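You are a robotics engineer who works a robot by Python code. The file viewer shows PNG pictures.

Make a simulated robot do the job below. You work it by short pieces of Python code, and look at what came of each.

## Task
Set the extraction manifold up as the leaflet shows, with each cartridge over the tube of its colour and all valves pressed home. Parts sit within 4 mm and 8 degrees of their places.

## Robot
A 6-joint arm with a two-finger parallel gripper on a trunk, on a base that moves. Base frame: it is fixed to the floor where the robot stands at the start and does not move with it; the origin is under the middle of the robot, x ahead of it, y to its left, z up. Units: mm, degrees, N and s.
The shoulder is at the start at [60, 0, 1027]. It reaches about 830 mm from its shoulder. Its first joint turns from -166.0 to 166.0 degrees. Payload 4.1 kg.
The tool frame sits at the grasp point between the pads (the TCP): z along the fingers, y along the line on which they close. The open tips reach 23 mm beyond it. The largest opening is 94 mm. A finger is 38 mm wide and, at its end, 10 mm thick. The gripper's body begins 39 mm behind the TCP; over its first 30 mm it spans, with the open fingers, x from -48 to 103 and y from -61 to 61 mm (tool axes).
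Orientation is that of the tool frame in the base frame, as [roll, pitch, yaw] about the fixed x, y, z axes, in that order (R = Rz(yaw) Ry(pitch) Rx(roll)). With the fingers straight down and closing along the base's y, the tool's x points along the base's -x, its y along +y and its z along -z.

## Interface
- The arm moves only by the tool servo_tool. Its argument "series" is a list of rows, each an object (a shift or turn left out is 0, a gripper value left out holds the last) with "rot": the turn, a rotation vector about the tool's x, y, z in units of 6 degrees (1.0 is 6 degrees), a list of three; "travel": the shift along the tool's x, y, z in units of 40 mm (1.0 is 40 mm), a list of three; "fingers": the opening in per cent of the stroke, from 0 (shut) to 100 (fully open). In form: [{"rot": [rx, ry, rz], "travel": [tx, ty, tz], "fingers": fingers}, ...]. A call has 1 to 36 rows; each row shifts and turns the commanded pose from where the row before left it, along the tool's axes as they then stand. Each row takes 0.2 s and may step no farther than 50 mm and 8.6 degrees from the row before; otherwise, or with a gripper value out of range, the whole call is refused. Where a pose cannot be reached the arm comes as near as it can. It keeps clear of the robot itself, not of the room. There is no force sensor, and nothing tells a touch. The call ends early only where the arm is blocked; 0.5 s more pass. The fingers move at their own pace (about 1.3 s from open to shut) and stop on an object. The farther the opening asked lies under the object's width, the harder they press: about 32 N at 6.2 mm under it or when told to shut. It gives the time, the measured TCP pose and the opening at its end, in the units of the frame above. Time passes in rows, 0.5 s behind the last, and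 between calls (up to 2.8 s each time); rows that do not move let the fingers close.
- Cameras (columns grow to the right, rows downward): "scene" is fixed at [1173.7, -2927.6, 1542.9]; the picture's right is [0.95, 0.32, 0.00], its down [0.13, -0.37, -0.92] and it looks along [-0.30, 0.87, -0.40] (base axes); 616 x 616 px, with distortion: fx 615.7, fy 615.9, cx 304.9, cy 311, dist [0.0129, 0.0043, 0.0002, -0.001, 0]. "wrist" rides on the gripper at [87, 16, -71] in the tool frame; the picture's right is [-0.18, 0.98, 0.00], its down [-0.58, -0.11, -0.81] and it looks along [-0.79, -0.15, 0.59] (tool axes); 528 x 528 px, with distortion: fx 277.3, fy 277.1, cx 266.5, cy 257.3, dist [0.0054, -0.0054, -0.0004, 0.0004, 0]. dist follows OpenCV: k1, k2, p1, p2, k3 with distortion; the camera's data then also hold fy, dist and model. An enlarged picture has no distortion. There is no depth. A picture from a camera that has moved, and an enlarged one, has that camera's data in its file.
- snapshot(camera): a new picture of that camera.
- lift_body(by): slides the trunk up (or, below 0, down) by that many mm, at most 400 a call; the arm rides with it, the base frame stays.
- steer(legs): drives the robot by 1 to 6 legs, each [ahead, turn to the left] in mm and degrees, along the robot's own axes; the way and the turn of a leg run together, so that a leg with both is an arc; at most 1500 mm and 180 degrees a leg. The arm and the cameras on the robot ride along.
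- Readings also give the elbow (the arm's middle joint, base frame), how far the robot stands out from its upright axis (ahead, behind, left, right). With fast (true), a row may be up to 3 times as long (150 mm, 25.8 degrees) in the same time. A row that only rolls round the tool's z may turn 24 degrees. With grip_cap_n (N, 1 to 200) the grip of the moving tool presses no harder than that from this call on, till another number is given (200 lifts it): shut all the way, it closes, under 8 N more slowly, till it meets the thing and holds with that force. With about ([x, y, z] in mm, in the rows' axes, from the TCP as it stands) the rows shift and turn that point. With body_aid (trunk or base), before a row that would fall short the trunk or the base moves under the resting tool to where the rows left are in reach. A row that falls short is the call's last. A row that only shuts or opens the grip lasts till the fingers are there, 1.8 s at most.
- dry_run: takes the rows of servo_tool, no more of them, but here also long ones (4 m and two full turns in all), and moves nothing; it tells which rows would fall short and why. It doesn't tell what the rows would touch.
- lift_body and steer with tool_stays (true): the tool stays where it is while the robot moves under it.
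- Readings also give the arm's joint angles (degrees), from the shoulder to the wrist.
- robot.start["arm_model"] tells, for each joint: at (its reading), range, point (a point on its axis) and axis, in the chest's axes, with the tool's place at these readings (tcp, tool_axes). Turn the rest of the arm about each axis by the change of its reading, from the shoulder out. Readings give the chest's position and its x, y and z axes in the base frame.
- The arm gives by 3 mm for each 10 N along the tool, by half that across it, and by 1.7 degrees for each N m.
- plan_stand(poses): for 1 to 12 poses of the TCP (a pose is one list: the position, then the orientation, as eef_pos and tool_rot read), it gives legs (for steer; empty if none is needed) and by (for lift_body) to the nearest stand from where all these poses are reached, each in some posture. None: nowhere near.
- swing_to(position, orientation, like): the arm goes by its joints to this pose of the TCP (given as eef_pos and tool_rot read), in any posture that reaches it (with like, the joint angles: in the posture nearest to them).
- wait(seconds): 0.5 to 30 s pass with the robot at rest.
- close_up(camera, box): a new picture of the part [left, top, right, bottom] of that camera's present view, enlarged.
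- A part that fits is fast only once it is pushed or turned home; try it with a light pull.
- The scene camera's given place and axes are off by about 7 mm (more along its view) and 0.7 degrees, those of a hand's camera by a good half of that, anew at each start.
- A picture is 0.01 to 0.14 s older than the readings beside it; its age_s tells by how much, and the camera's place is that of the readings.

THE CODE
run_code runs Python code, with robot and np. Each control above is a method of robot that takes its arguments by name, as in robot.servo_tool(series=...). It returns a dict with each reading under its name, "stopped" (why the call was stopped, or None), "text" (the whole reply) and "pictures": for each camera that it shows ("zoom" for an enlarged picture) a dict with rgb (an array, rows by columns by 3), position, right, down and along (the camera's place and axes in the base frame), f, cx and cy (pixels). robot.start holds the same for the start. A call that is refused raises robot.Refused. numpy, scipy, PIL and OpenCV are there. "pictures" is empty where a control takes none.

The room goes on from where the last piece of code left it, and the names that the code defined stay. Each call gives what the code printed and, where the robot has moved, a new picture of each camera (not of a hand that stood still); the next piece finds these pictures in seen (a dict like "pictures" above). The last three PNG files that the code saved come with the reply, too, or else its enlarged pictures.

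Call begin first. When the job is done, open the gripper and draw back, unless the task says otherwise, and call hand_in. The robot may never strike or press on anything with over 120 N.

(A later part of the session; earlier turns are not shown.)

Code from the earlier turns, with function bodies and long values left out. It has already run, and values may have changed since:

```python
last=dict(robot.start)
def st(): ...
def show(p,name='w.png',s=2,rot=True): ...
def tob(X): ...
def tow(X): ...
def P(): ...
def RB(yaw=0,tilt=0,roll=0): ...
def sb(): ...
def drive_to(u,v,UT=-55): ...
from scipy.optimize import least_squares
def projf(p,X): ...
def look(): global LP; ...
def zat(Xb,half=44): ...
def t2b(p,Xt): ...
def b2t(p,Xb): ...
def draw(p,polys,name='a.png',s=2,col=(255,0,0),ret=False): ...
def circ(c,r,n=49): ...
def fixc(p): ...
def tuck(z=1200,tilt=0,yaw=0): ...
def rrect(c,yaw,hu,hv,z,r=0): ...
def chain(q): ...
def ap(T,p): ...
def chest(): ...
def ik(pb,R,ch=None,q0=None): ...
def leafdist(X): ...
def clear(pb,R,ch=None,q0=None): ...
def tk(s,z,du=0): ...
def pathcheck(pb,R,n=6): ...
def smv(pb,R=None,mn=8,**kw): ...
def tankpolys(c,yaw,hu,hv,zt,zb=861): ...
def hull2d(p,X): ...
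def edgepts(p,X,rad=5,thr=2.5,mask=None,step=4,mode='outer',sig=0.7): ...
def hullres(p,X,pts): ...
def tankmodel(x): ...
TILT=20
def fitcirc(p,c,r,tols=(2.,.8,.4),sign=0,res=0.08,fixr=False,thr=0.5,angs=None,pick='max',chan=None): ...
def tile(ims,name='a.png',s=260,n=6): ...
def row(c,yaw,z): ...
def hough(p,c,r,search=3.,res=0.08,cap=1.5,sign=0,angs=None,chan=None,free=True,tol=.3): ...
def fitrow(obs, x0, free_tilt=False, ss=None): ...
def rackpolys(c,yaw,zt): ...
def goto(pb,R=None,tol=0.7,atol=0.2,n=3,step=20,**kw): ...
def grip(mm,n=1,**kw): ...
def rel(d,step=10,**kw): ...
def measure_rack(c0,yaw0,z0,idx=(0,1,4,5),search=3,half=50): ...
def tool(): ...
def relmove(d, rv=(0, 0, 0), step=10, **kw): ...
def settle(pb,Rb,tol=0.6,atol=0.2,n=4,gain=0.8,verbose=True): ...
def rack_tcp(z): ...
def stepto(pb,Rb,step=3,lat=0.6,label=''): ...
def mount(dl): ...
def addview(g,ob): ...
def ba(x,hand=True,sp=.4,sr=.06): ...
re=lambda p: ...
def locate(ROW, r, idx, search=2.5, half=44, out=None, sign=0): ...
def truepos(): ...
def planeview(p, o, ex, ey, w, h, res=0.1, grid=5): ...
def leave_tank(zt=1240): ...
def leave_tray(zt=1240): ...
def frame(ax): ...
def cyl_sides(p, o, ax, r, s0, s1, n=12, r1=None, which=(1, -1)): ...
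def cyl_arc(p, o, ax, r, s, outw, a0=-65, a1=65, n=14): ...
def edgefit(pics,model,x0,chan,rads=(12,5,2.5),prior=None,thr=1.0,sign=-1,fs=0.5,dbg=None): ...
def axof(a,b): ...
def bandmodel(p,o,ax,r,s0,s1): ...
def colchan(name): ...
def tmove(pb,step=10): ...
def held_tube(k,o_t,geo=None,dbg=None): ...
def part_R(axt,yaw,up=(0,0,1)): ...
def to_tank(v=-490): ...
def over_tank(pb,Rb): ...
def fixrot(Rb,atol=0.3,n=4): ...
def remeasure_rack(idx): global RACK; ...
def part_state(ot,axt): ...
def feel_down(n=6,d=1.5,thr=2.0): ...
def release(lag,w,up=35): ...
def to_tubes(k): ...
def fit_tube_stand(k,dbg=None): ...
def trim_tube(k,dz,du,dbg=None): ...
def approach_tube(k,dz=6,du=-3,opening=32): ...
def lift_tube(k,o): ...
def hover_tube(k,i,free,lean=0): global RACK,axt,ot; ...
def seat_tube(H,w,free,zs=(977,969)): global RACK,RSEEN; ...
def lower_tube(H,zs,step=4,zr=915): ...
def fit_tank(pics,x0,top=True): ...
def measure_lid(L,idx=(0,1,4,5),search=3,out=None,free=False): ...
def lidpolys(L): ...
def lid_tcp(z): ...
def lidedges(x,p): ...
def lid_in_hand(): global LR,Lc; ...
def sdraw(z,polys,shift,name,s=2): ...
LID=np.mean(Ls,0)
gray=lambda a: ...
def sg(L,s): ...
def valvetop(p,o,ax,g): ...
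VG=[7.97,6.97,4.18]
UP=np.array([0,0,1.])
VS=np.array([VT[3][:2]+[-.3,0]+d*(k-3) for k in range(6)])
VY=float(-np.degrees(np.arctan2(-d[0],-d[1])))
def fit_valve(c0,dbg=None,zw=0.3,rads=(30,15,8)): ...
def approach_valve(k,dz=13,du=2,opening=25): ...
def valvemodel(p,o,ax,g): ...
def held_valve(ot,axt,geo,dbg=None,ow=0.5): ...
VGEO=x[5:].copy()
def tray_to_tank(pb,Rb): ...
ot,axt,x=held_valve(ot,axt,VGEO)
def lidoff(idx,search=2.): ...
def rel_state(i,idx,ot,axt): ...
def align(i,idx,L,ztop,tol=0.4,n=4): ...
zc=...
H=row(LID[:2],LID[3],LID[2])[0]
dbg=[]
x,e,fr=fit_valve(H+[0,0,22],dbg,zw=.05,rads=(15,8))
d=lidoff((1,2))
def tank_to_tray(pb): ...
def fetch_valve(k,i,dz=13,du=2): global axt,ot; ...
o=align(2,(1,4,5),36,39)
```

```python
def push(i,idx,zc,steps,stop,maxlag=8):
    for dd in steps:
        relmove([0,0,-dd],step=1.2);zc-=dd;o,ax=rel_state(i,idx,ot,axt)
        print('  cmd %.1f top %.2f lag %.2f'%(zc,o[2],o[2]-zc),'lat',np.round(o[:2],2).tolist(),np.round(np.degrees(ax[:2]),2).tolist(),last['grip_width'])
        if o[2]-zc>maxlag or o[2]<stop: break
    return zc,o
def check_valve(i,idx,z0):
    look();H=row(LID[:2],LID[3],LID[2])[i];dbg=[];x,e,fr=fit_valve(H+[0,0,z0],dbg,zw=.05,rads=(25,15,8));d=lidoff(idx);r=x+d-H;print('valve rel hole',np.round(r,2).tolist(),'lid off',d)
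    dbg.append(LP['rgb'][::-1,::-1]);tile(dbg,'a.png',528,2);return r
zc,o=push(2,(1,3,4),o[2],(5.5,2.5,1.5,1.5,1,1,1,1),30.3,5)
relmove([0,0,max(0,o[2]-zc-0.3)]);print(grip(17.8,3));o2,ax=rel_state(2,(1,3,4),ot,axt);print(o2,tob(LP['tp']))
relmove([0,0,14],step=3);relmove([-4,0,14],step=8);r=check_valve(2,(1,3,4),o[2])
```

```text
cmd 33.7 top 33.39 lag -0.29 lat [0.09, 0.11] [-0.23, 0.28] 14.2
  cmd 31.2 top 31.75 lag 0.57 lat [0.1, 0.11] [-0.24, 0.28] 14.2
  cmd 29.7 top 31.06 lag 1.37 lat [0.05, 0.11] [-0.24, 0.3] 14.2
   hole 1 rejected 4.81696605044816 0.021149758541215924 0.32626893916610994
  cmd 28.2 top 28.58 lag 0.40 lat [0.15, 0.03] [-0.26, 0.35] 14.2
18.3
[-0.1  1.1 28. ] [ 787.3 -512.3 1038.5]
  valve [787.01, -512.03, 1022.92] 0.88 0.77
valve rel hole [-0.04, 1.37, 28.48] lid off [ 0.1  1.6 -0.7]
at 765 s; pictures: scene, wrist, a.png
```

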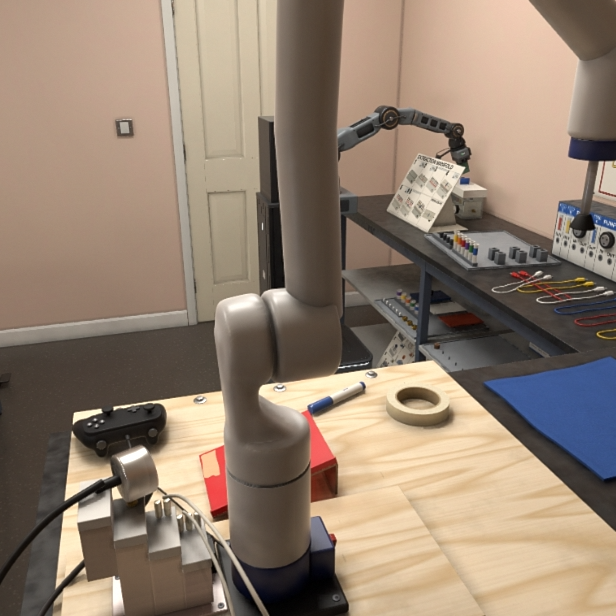

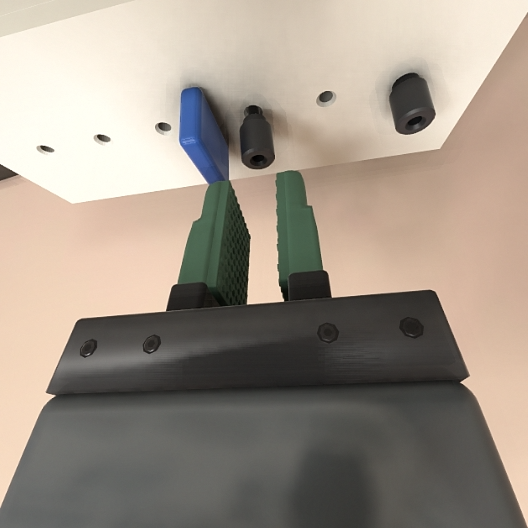

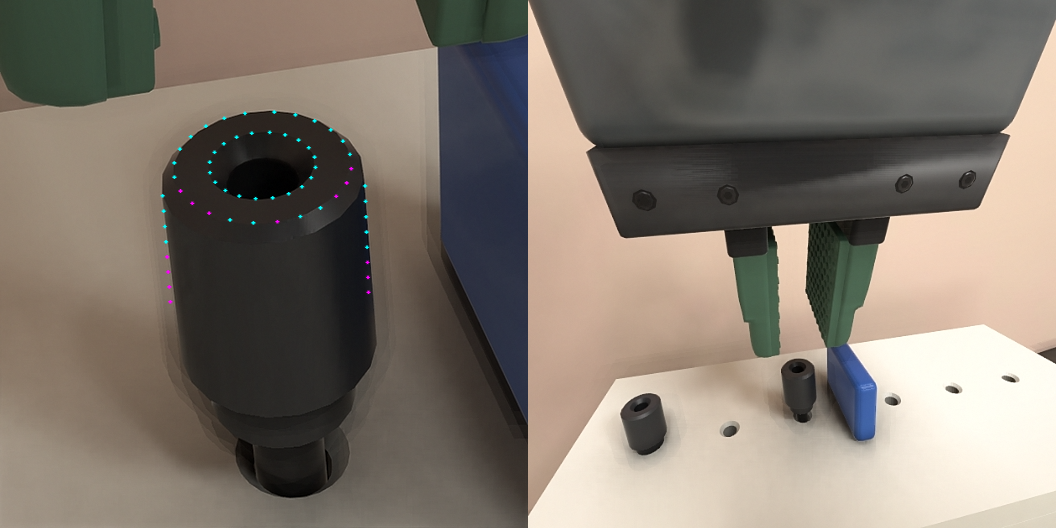

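```python
LID[1]-=1.2
CT=np.array([18.2,0,22.4])
def press_home(i,idx,r):
    global ot,axt
    ot=CT;axt=np.array([-np.sin(np.radians(TILT)),0,-np.cos(np.radians(TILT))])
    o,ax=rel_state(i,idx,ot,axt)
    if o[2]<r[2]+5: relmove([0,0,r[2]+6-o[2]])
    print('shut',grip(0,2,grip_cap_n=25))
    tgt=r[:2]*0.5
    for k in range(3):
        o,ax=rel_state(i,idx,ot,axt);d=np.r_[tgt-o[:2],r[2]+3-o[2]];print('  corner',o)
        if np.linalg.norm(d[:2])<0.5 and abs(d[2])<1: break
        relmove(d,step=4)
    zc=o[2];zprev=99
    for n,dd in enumerate([4.5,2,2]+[1.5]*10):
        relmove(np.r_[-tgt if n==1 else [0,0],-dd],step=1.2);zc-=dd;o,ax=rel_state(i,idx,ot,axt)
        print('  cmd %.1f corner %.2f lag %.2f'%(zc,o[2],o[2]-zc),'lat',np.round(o[:2],2).tolist())
        if o[2]-zc>9.5 or (o[2]-zc>7.5 and zprev-o[2]<0.3 and o[2]<23): break
        zprev=o[2]
    show(zat(t2b(LP,CT)[0]-[0,0,8],55),'b.png',1)
    relmove([0,0,o[2]-zc+4],step=3);relmove([-14,0,14],step=8)
    return check_valve(i,idx,22)
r=press_home(2,(1,3,4),r)
```

```text
shut 0.0
  corner [-12.4   2.5  45. ]
  corner [ 0.5  0.5 31.9]
  corner [ 0.5  0.6 31.9]
  cmd 27.4 corner 28.62 lag 1.20 lat [-0.38, 0.48]
  cmd 25.4 corner 27.98 lag 2.56 lat [-0.58, 0.18]
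  cmd 23.4 corner 27.19 lag 3.78 lat [-0.72, 0.04]
  cmd 21.9 corner 26.35 lag 4.43 lat [-1.04, -0.03]
  cmd 20.4 corner 23.27 lag 2.86 lat [-0.85, -0.18]
  cmd 18.9 corner 22.62 lag 3.70 lat [-0.86, -0.19]
  cmd 17.4 corner 22.56 lag 5.14 lat [-0.82, -0.21]
  cmd 15.9 corner 22.51 lag 6.60 lat [-0.84, -0.2]
  cmd 14.4 corner 22.44 lag 8.02 lat [-0.7, -0.23]
  valve [787.43, -513.65, 1014.75] 0.2 0.93
valve rel hole [0.0, 0.08, 21.83] lid off [-0.2  0.7  0.8]
at 776 s; pictures: scene, wrist, b.png, a.png
```

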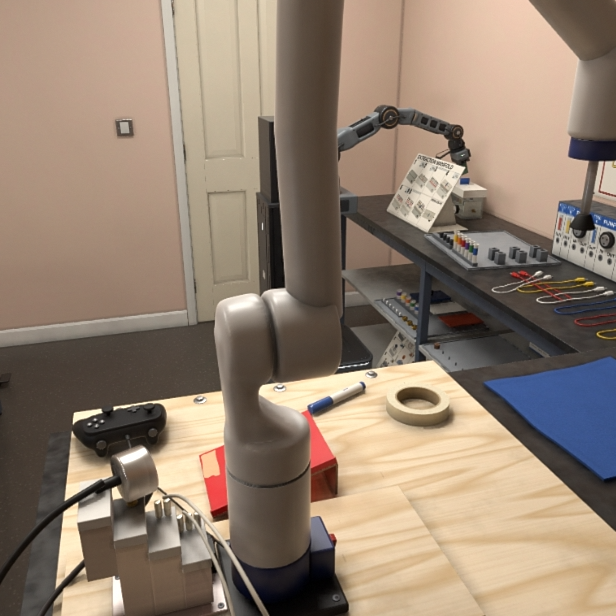

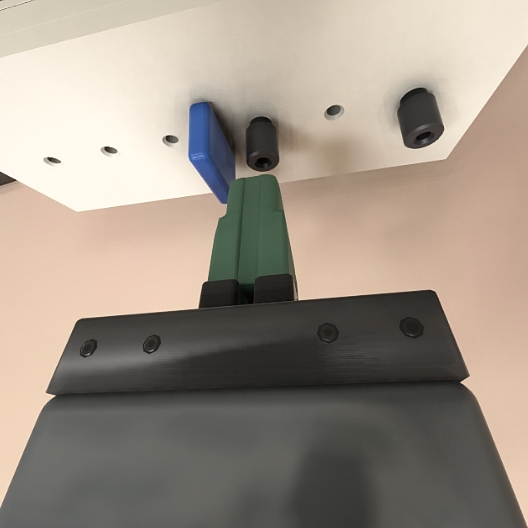

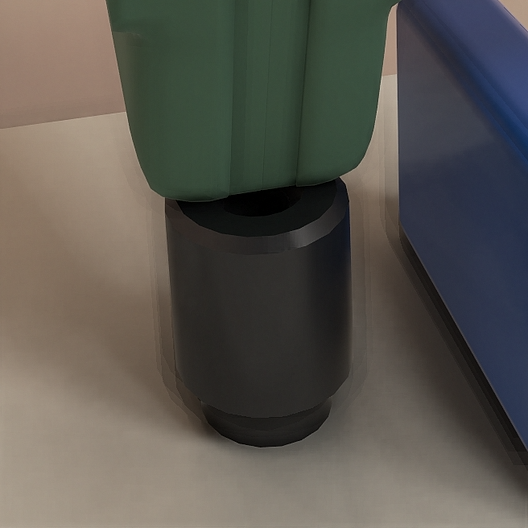

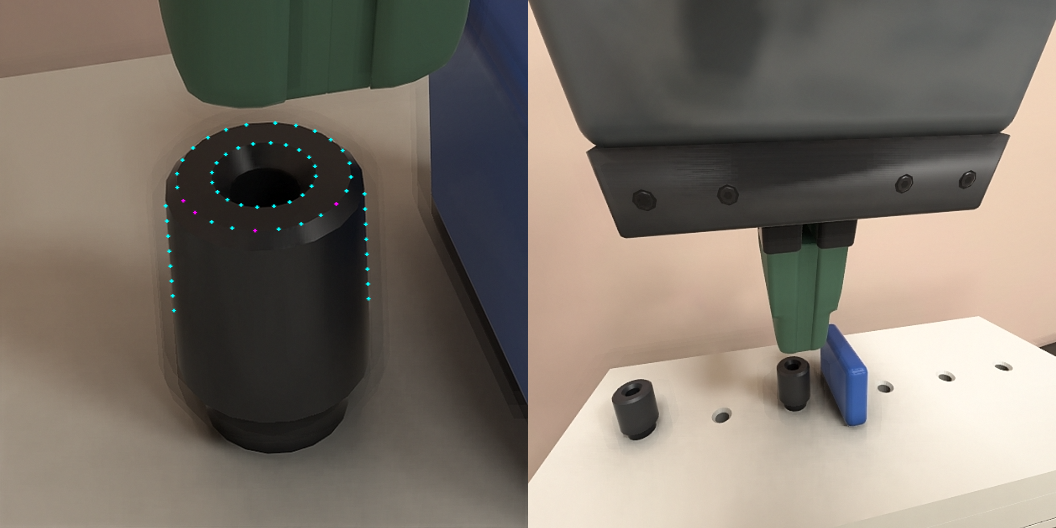

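```python
LID[1]-=0.3
fetch_valve(2,3,dz=17)
o=align(3,(1,4,5),36,50,n=2);o=align(3,(1,4,5),36,39)
zc,o=push(3,(1,4,5),o[2],(5.5,2.5,1.5,1,1,1,1,1),30.5,5)
relmove([0,0,max(0,o[2]-zc-0.3)]);print(grip(17.6,3));o2,ax=rel_state(3,(1,4,5),ot,axt);print(o2)
relmove([0,0,14],step=3);relmove([-4,0,14],step=8);r=check_valve(3,(1,4,5),o[2])
```

```text
valve [454.72, -967.22, 903.64] 0.06 0.97
  valve [455.19, -966.73, 902.92] 0.19 0.93
  trim [ 0.4 -0.5 -0.2]
  valve [454.89, -967.38, 902.99] 0.18 0.95
  trim [-0.6  0.1 -0.1]
grip 13.9
  held valve [454.05, -967.54, 965.55, 0.06, -0.41] 0.03 0.97 tool [8.29, -0.01, 14.57] [20.3, -0.75]
rot [ 0.1 -0.3 -0. ]
  held valve [780.61, -560.05, 1066.39, 0.29, 0.14] 0.05 0.98 tool [8.27, 0.0, 14.57] [20.32, -0.7]
  top z 71.80 lat [0.64, 0.9]
  top z 49.83 lat [-0.3, -0.15]
  top z 49.83 lat [-0.3, -0.15]
  top z 39.85 lat [0.11, 0.14]
  cmd 34.4 top 34.09 lag -0.26 lat [0.39, 0.13] [0.27, 0.13] 13.9
  cmd 31.9 top 32.74 lag 0.89 lat [0.36, 0.16] [0.26, 0.1] 13.9
  cmd 30.4 top 31.11 lag 0.76 lat [0.14, 0.08] [-0.04, 0.08] 13.9
  cmd 29.4 top 29.89 lag 0.54 lat [0.13, 0.03] [-0.06, 0.05] 13.9
17.7
   hole 1 rejected 4.815691316316651 0.018434324055824014 0.3385424160686674
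[-0.3 -2.6 29.1]
  valve [779.75, -560.8, 1024.54] 1.04 0.65
valve rel hole [-1.52, -1.37, 30.68] lid off [-0.4 -1.4 -0.1]
at 812 s; pictures: scene, wrist, b.png, a.png
```

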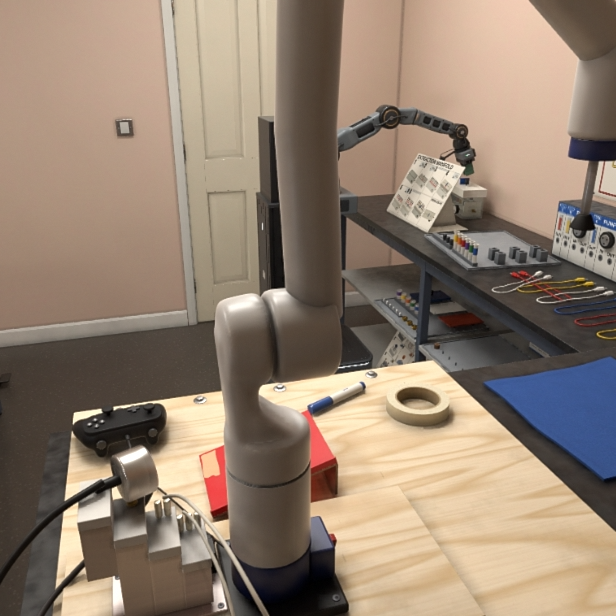

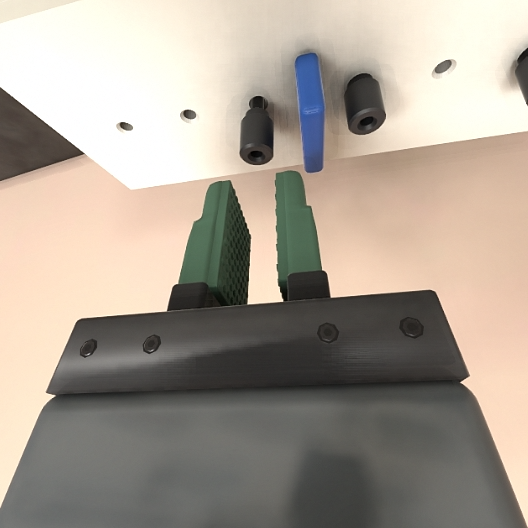

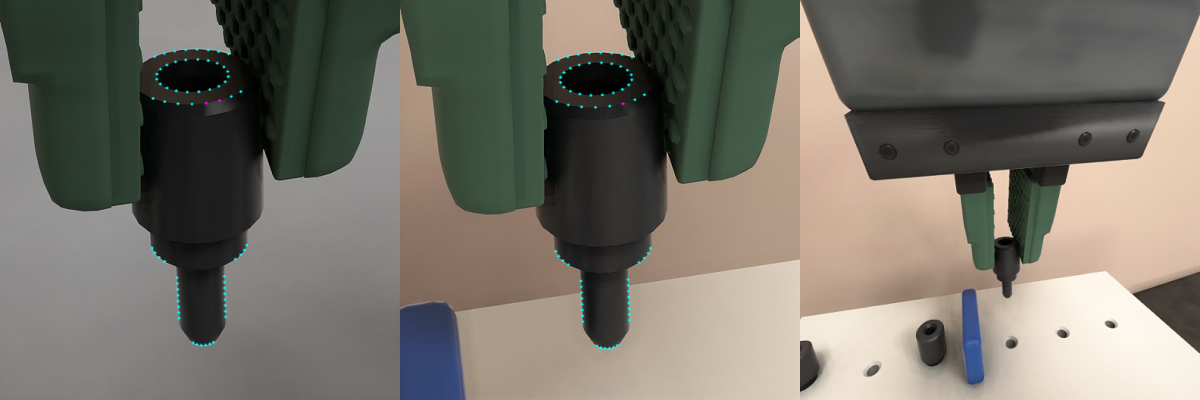

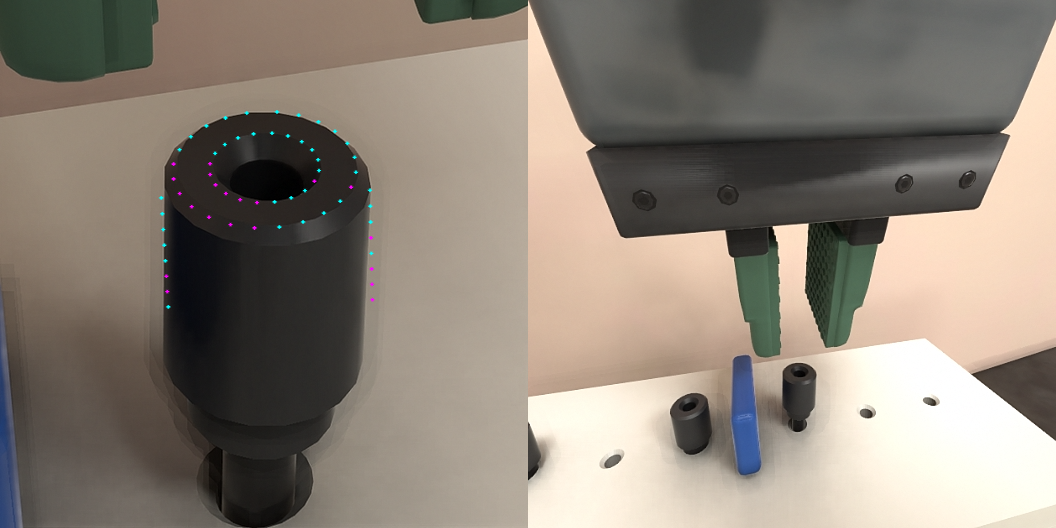

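```python
LID[1]+=1.4
r=press_home(3,(1,4,5),np.array([-0.8,-1.5,30.2]))
```

```text
shut 0.2
  corner [-10.6  -0.7  46.5]
  corner [-0.5 -0.8 32.8]
  cmd 28.3 corner 29.77 lag 1.46 lat [-0.64, -0.98]
  cmd 26.3 corner 29.12 lag 2.81 lat [0.26, -0.66]
  cmd 24.3 corner 28.05 lag 3.75 lat [0.02, 0.24]
   hole 1 rejected 4.824695765091784 0.019302088330621636 0.35850605301706545
  cmd 22.8 corner 27.25 lag 4.44 lat [0.6, -0.05]
   hole 1 rejected 4.823280213182385 0.023723801378943588 0.35448862705311956
  cmd 21.3 corner 26.93 lag 5.62 lat [0.38, -0.09]
  cmd 19.8 corner 24.35 lag 4.54 lat [-0.21, 0.28]
  cmd 18.3 corner 23.76 lag 5.46 lat [-0.44, 0.33]
  cmd 16.8 corner 22.93 lag 6.12 lat [-0.1, 0.58]
  cmd 15.3 corner 22.75 lag 7.45 lat [-0.22, 0.68]
  cmd 13.8 corner 22.58 lag 8.78 lat [-0.21, 0.87]
  valve [780.8, -559.08, 1015.62] 0.25 0.93
valve rel hole [-0.07, -0.11, 21.99] lid off [ 0.  -0.5  0.1]
at 824 s; pictures: scene, wrist, b.png, a.png
```

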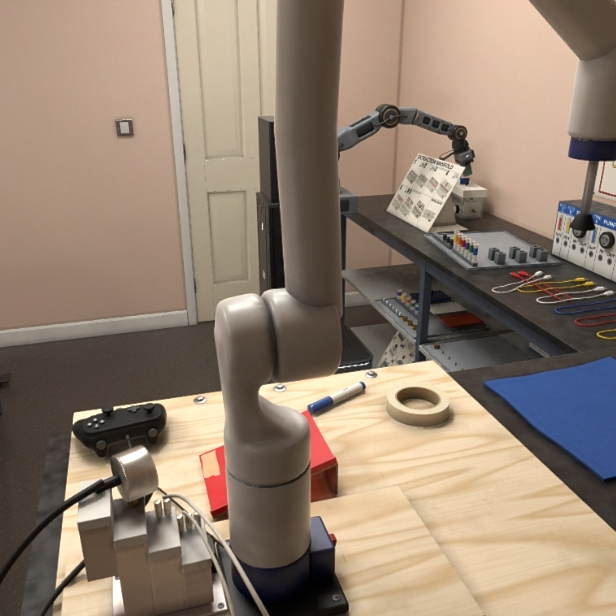

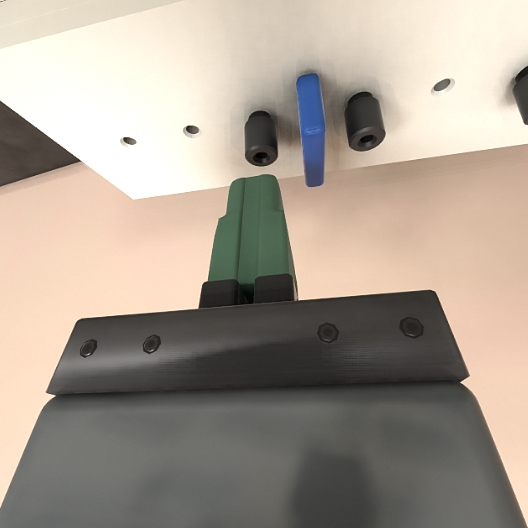

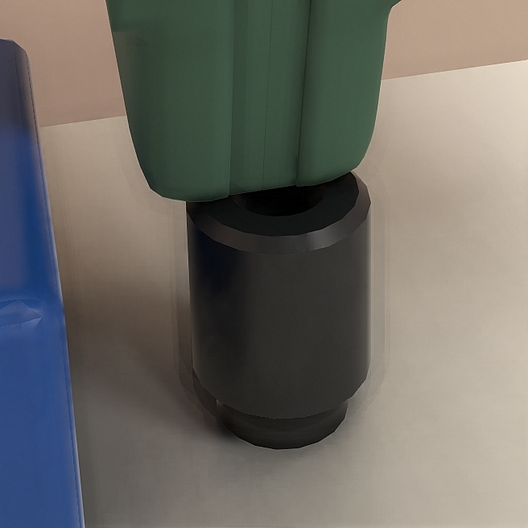

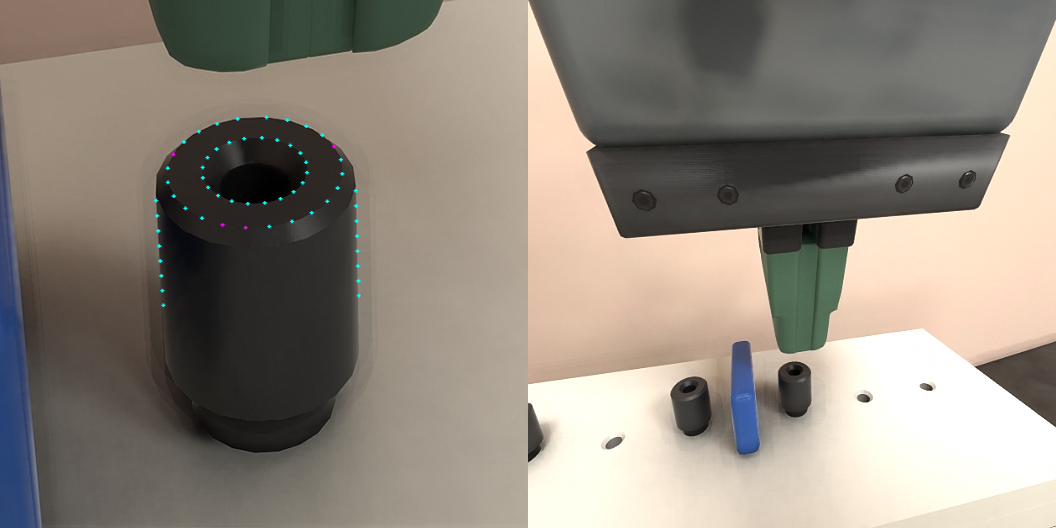

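```python
PLACED={0,2,3};LID[1]+=0.3
def valve_obs(c0,z=None):
    z=z or zat(np.array(c0)-[0,0,6],44)
    m=lambda x,p:sg(cyl_sides(p,x,UP,VG[0],2,9,6),1)+sg(cyl_arc(p,x,UP,7.02,0,'out',130,230,12),1)
    x0,e,fr=edgefit([z],m,c0,gray,rads=(25,10),thr=2,prior=lambda x:np.array([(x[2]-c0[2])*3]))
    x,e,fr=edgefit([z],lambda x,p:valvetop(p,x,UP,VG),x0,gray,rads=(5,2.5),thr=.7,prior=lambda x:np.array([(x[2]-c0[2])*.5]))
    return z,x,e,fr
def lidoff(idx,search=2.5):
    Hs=row(LID[:2],LID[3],LID[2]);obs=[]
    for i in idx:
        if i in PLACED:
            h=Hs[i]+[0,0,21.9];z,c,e,fr=valve_obs(h)
            if fr>.7 and e<.45: obs.append((z,h,c))
            else: print('   valve',i,'rejected',round(e,2),round(fr,2))
        else:
            z=zat(Hs[i],44);c,R,e,im,sc=hough(z,Hs[i],4.79,search)
            if R is not None and abs(R-4.79)<0.2 and sc>0.3 and e<.05: obs.append((z,Hs[i],c))
            else: print('   hole',i,'rejected',R,e,sc)
    assert len(obs)>=2,'lid not seen'
    uv=[projf(p,tow(c))[0] for p,h,c in obs]
    f=lambda d:np.concatenate([(projf(p,tow(h-d))[0]-q)*np.linalg.norm(tow(h)-p['position'])/p['f'] for (p,h,c),q in zip(obs,uv)]+[d/0.5*0.03])
    s=least_squares(f,np.zeros(3))
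    if np.abs(s.fun).max()>0.25: print('   lid fit residual',np.abs(s.fun).max())
    return s.x
def seat_valve(i,idx):
    o=align(i,idx,36,50,n=2);o=align(i,idx,36,39)
    zc,o=push(i,idx,o[2],(5.5,3,3,2,2,2,2,1.5,1.5,1.5,1.5,1.5,1.5),0,7.6)
    if o[2]>22.4: zc,o=push(i,idx,zc,(1.5,1.5),22.2,10)
    assert o[2]<22.5
    relmove([0,0,o[2]-zc+1.0],step=2);o2,ax=rel_state(i,idx,ot,axt);print('  light pull: top',round(o2[2],2));relmove([0,0,-1])
    print(grip(20,3));relmove([0,0,14],step=3);relmove([-4,0,22],step=8)
    r=check_valve(i,idx,22);PLACED.add(i);return r
fetch_valve(3,1,dz=13);r=seat_valve(1,(0,2))
```

```text
valve [451.0, -1000.58, 903.59] 0.23 0.98
  valve [451.6, -1000.29, 903.43] 0.23 0.97
  trim [ 0.   0.6 -0.1]
  valve [451.57, -1000.33, 903.61] 0.24 0.95
  trim [-0.   0.7  0.1]
  valve [451.4, -1000.04, 904.25] 0.29 0.97
  trim [ 0.7 -0.6  0.2]
grip 14.5
  held valve [451.88, -999.27, 965.53, 0.16, -0.31] 0.04 0.98 tool [5.61, 0.06, 11.5] [20.06, -0.24]
rot [-0.3  0.3 -0.1]
  held valve [792.45, -476.29, 1057.35, -0.24, -0.19] 0.19 0.98 tool [5.61, 0.08, 11.48] [20.08, -0.21]
  top z 63.05 lat [1.03, 0.21]
  top z 50.00 lat [-1.05, 0.31]
  top z 50.00 lat [-1.06, 0.31]
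  top z 38.49 lat [0.17, -0.09]
  cmd 33.0 top 33.58 lag 0.59 lat [0.06, -0.2] [-0.25, -0.24] 14.5
  cmd 30.0 top 31.70 lag 1.71 lat [-0.02, -0.17] [-0.32, -0.19] 14.5
  cmd 27.0 top 29.01 lag 2.02 lat [0.32, 0.04] [0.13, 0.18] 14.5
  cmd 25.0 top 27.53 lag 2.55 lat [0.27, 0.05] [0.08, 0.15] 14.5
  cmd 23.0 top 26.83 lag 3.84 lat [0.24, 0.06] [0.1, 0.18] 14.5
  cmd 21.0 top 26.56 lag 5.57 lat [0.21, 0.05] [0.09, 0.18] 14.5
  cmd 19.0 top 25.67 lag 6.68 lat [0.17, 0.04] [-0.01, 0.15] 14.5
  cmd 17.5 top 22.38 lag 4.89 lat [0.2, 0.05] [0.03, 0.17] 14.5
  cmd 16.0 top 21.79 lag 5.80 lat [0.21, 0.04] [0.03, 0.17] 14.5
  cmd 14.5 top 21.77 lag 7.28 lat [0.16, 0.03] [-0.02, 0.15] 14.5
  cmd 13.0 top 21.76 lag 8.78 lat [0.13, 0.03] [-0.05, 0.15] 14.5
  light pull: top 21.77
19.6
  valve [792.2, -475.7, 1015.56] 0.21 0.95
valve rel hole [0.52, 0.0, 21.66] lid off [ 0.2 -0.2 -0.1]
at 867 s; pictures: scene, wrist, b.png, a.png
```

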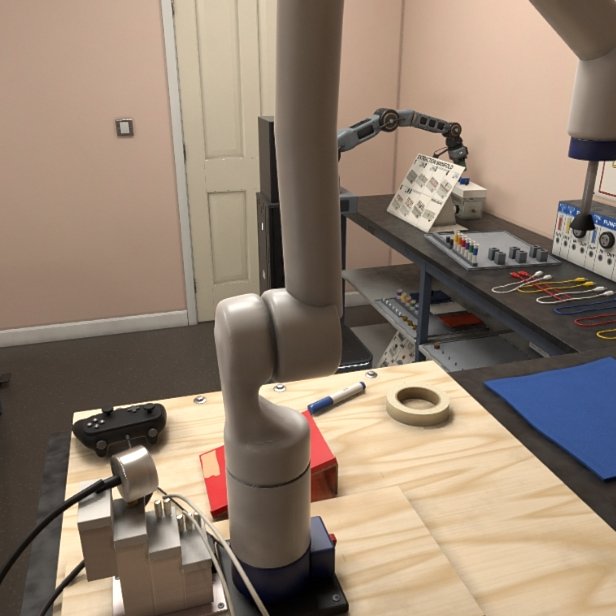

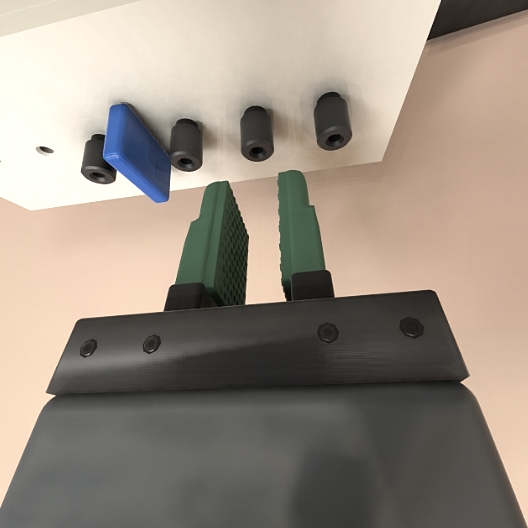

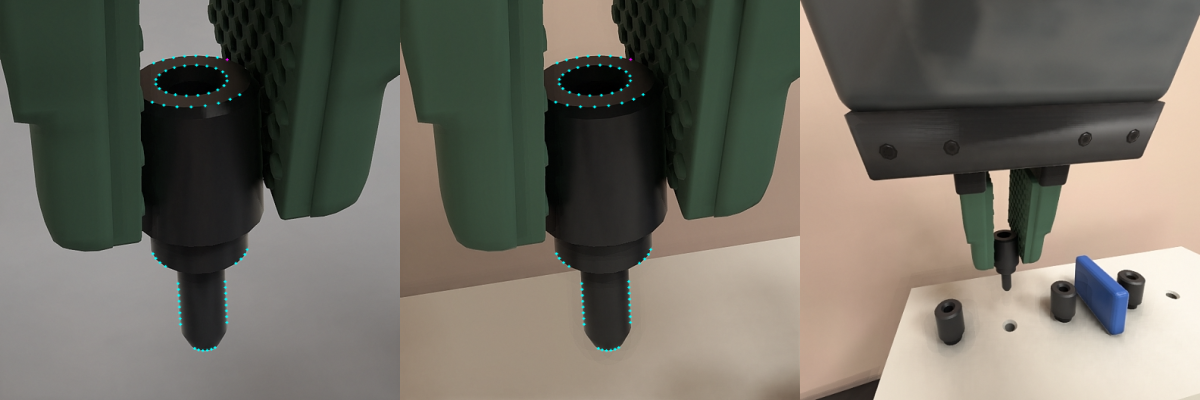

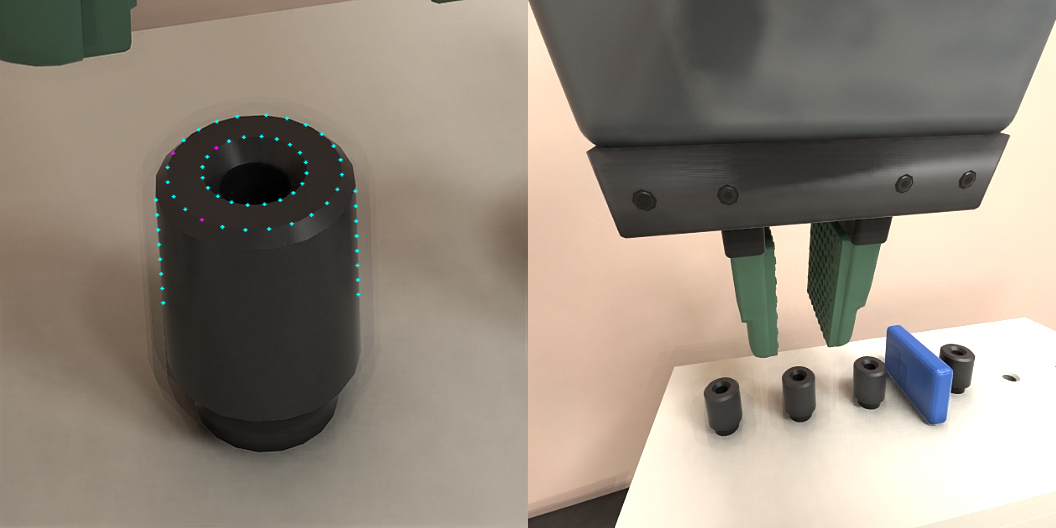

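```python
_af=approach_valve
def approach_valve_peek(k,dz=13,du=2,opening=25):
    global C1,C1z
    smv([425,-1110,1030],RB(VY,TILT),step=30);C1=look();C1z=zat([439.5,-1107.2,915],75);show(C1z,'c.png')
    return _af(k,dz,du,opening)
approach_valve=approach_valve_peek
fetch_valve(4,5,dz=13);approach_valve=_af
r=seat_valve(5,(3,4))
```

```text
valve [447.18, -1034.68, 903.9] 0.16 0.97
  valve [447.7, -1034.52, 903.36] 0.22 0.97
  trim [ 0.   0.1 -0.7]
grip 14.4
  held valve [447.71, -1033.73, 966.78, 0.23, 0.11] 0.24 0.97 tool [6.39, 0.05, 12.03] [20.21, 0.34]
rot [-0.  -0.1  0. ]
  held valve [771.21, -630.97, 1057.75, 0.09, -0.1] 0.2 1.0 tool [6.4, 0.06, 12.01] [20.19, 0.28]
  top z 64.26 lat [-0.09, -0.58]
  top z 50.09 lat [-0.21, -0.22]
  top z 50.08 lat [-0.2, -0.22]
  top z 39.00 lat [0.27, 0.72]
  top z 38.97 lat [-0.27, -0.22]
  cmd 33.5 top 33.71 lag 0.24 lat [-0.5, -0.06] [0.04, -0.13] 14.4
  cmd 30.5 top 31.89 lag 1.42 lat [-0.38, -0.05] [0.11, -0.1] 14.4
  cmd 27.5 top 29.23 lag 1.75 lat [-0.34, -0.08] [0.15, -0.15] 14.4
  cmd 25.5 top 28.16 lag 2.69 lat [-0.39, -0.08] [0.06, -0.15] 14.4
  cmd 23.5 top 27.33 lag 3.86 lat [-0.45, -0.08] [-0.02, -0.13] 14.4
  cmd 21.5 top 26.66 lag 5.19 lat [-0.47, -0.07] [-0.04, -0.12] 14.4
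  cmd 19.5 top 25.89 lag 6.42 lat [-0.4, -0.05] [-0.07, -0.1] 14.4
  cmd 18.0 top 23.01 lag 5.03 lat [-0.41, -0.07] [-0.03, -0.13] 14.4
  cmd 16.5 top 21.84 lag 5.37 lat [-0.39, -0.07] [-0.37, -0.12] 14.4
  cmd 15.0 top 21.88 lag 6.90 lat [-0.51, -0.07] [-0.15, -0.13] 14.4
  cmd 13.5 top 21.85 lag 8.38 lat [-0.55, -0.04] [-0.34, -0.08] 14.4
  light pull: top 22.24
19.7
  valve [771.77, -631.29, 1016.38] 0.2 0.95
valve rel hole [-0.18, -0.03, 21.94] lid off [-0.5  0.7 -0.7]
at 911 s; pictures: scene, wrist, c.png, b.png, a.png
```

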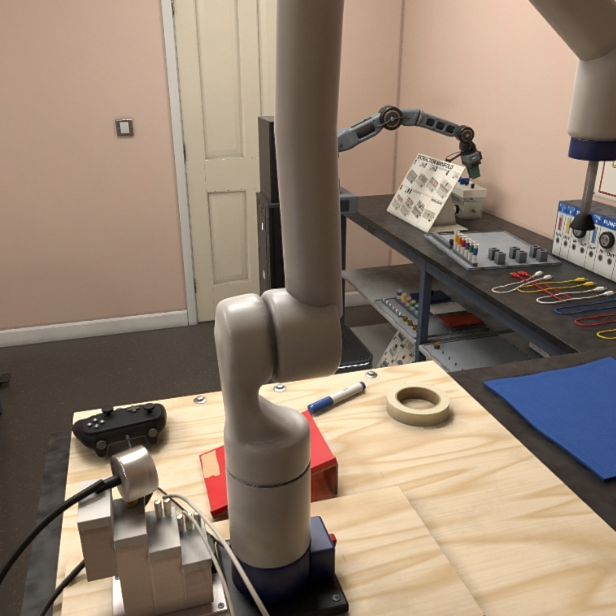

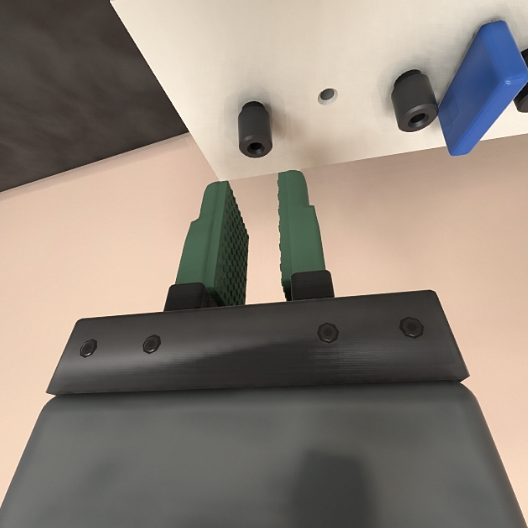

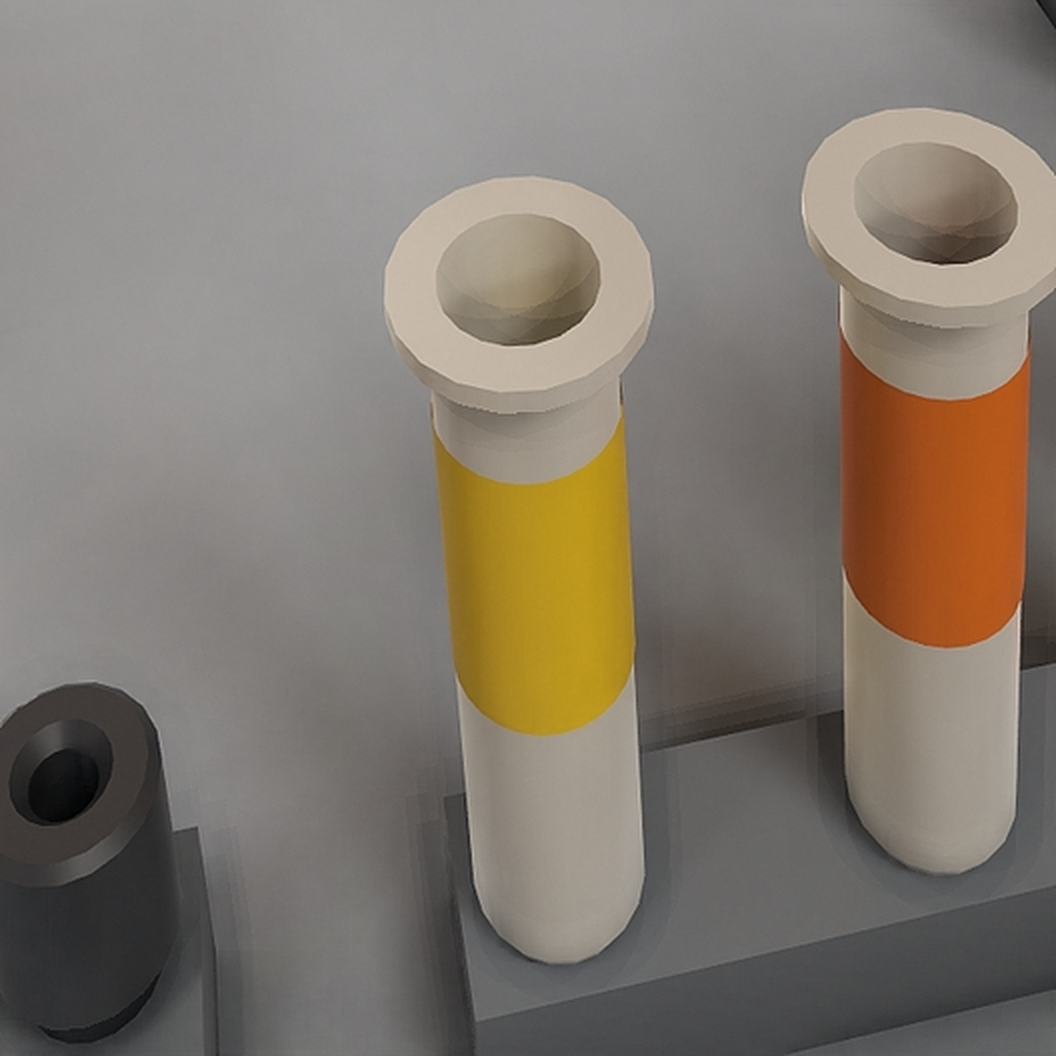

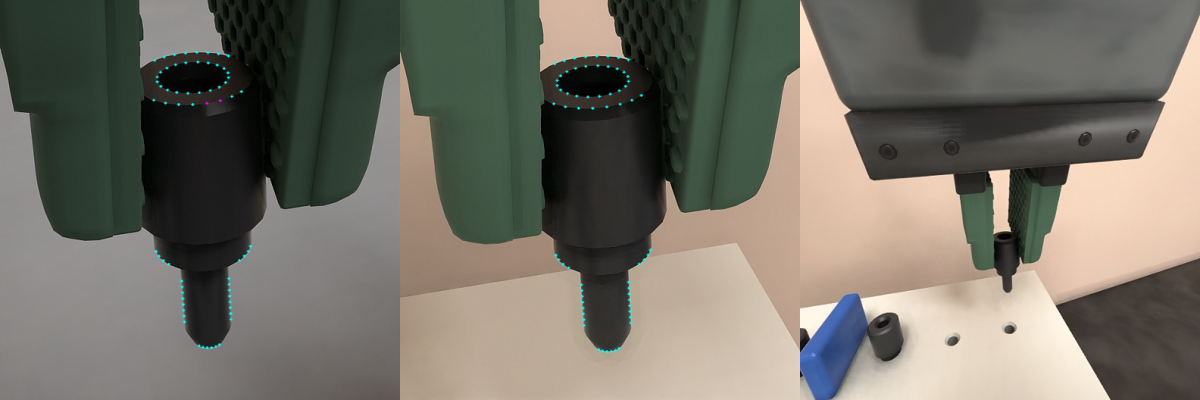

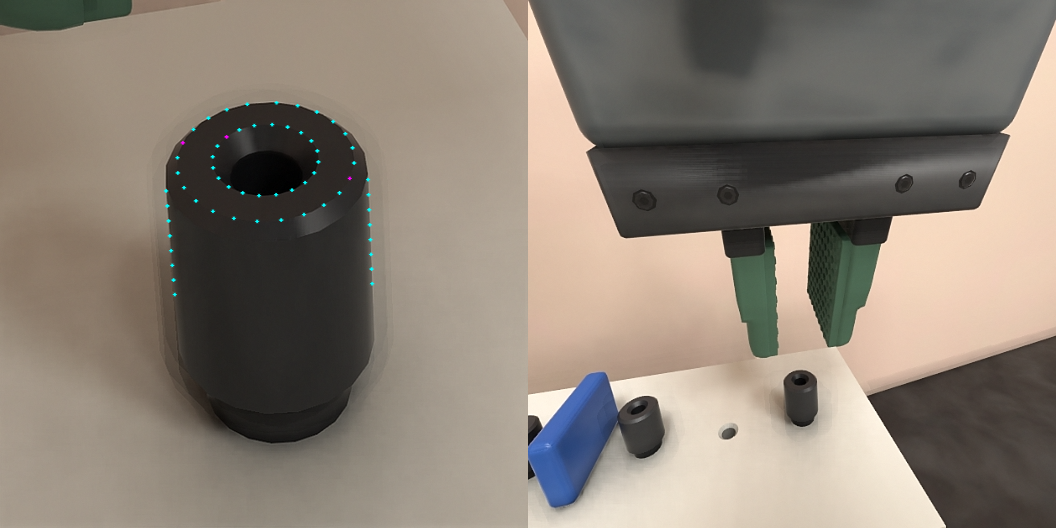

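```python
approach_valve=lambda k,dz,du:_af(k,dz,du,21)
fetch_valve(5,4,dz=14.5);approach_valve=_af
r=seat_valve(4,(3,5))
```

```text
valve [444.56, -1068.54, 904.14] 0.22 1.0
  valve [444.22, -1068.38, 903.88] 0.24 0.97
  trim [-0.6  0.4  1.1]
  valve [444.77, -1067.99, 902.9] 0.22 0.97
  trim [ 0.3 -0.2  0.4]
grip 14.1
  held valve [443.85, -1067.81, 965.66, 0.07, -0.22] 0.22 0.97 tool [6.57, 0.04, 12.88] [20.01, 0.03]
rot [0.2 0.  0.1]
  held valve [776.94, -595.53, 1056.49, -0.08, 0.03] 0.23 1.0 tool [6.53, 0.03, 12.91] [19.98, -0.1]
  top z 62.72 lat [1.21, -0.47]
  top z 50.37 lat [-0.43, 0.06]
  top z 50.36 lat [-0.42, 0.06]
  top z 38.65 lat [-0.32, 0.18]
  cmd 33.1 top 33.48 lag 0.33 lat [0.3, 0.09] [-0.07, 0.08] 14.1
  cmd 30.1 top 31.65 lag 1.51 lat [0.29, 0.09] [-0.1, 0.05] 14.1
  cmd 27.1 top 28.58 lag 1.43 lat [0.29, 0.09] [-0.04, 0.09] 14.1
  cmd 25.1 top 27.87 lag 2.72 lat [0.28, 0.07] [-0.08, 0.09] 14.1
  cmd 23.1 top 27.12 lag 3.97 lat [0.26, 0.08] [-0.16, 0.13] 14.1
  cmd 21.1 top 26.43 lag 5.28 lat [0.19, 0.1] [-0.2, 0.14] 14.1
  cmd 19.1 top 25.47 lag 6.32 lat [0.16, 0.1] [-0.28, 0.12] 14.1
  cmd 17.6 top 22.60 lag 4.95 lat [0.25, 0.07] [-0.15, 0.07] 14.1
  cmd 16.1 top 21.64 lag 5.50 lat [0.24, 0.07] [-0.16, 0.12] 14.1
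  cmd 14.6 top 21.64 lag 7.00 lat [0.22, 0.07] [-0.28, 0.14] 14.1
  cmd 13.1 top 21.63 lag 8.48 lat [0.19, 0.08] [-0.37, 0.16] 14.1
  light pull: top 21.64
20.1
  valve [776.63, -595.45, 1015.8] 0.24 0.97
valve rel hole [0.07, 0.16, 21.88] lid off [-0.4  0.7 -0.2]
at 953 s; pictures: scene, wrist, b.png, a.png
```

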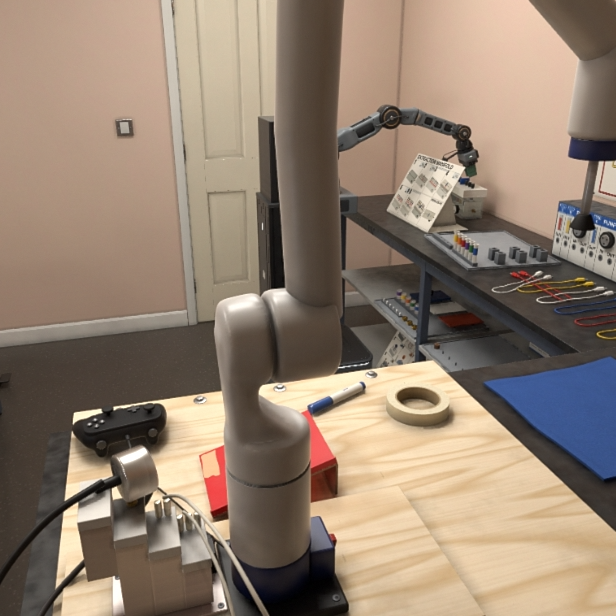

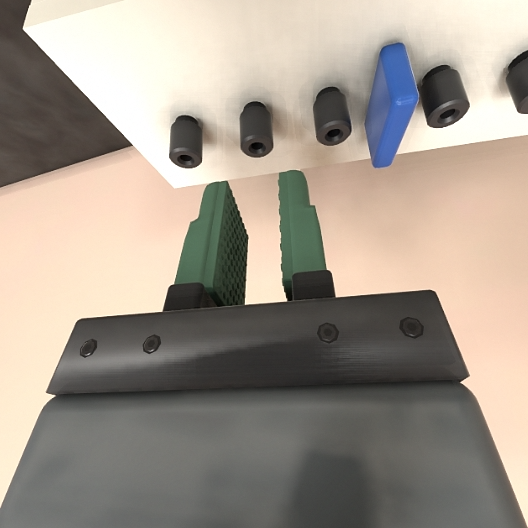

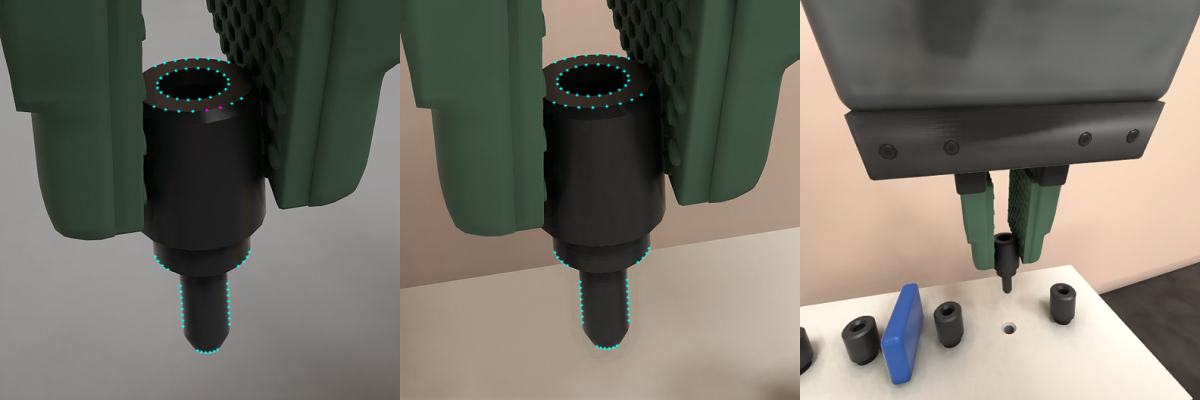

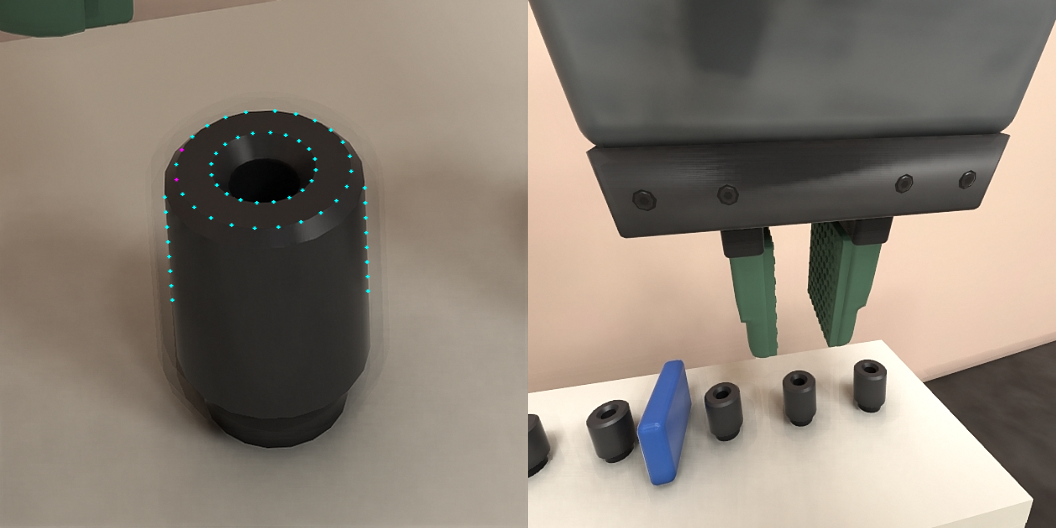

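```python
CN=['yellow','orange','red','purple','green','blue']
CP={k:np.array([439.5,-1107.2])+(np.array([426.1,-1243.3])-[439.5,-1107.2])*j/4 for j,k in enumerate(CN)}
leave_tank();drive_to(-20,-1020)
smv([420,-1190,1040],RB(VY,10),step=30);C2=look();show(C2,'c.png');C2z={k:zat([*CP[k],915],62) for k in CN}
grip(34)
smv([445,-1095,1010],RB(VY-90,TILT),step=30);sb();C3=look();C3z=zat([*CP['yellow'],920],62);show(C3z,'b.png')
def cartmodel(p,o,ax,g):
    rb,s0,s1=g[:3]
    return bandmodel(p,o,ax,rb,s0,s1)
dbg=[]
m=lambda x,p:bandmodel(p,x[:3]+(0 if p is C3z else x[7:10] if p is C1z else x[10:13]),axof(x[3],x[4]),x[5],0,x[6])
x,e,fr=edgefit([C1z,C2z['yellow'],C3z],m,[*CP['yellow'],933,0,0,7.8,24,0,0,0,0,0,0],colchan('yellow'),rads=(30,15,8,4,2.5),prior=lambda x:np.r_[x[3:5]*.1,x[7:13]*2],thr=2,dbg=dbg)
print(np.round(x,2).tolist(),e,fr);CB=x.copy();tile(dbg,'a.png',528,3)
```

```text
base [  -21.2 -1023.2    -0.4]
t 975.8 P [  443.8 -1095.1  1010.1] zaxis [ -2.2 -19.7 -53.8] yaxis [57.  -5.5 -0.3] grip 34.2 q [1.0, 27.1, 0.0, 114.8, -29.7, 43.9, 116.7] base [  -20.  -1024.3    -0.4] chestz 1158.4
[439.19, -1108.02, 932.72, 0.04, 0.02, 7.62, 25.97, -0.16, -0.08, 0.05, 0.37, 0.88, 0.08] 0.024471543323459508 1.0
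at 976 s; pictures: scene, wrist, c.png, b.png, a.png
```

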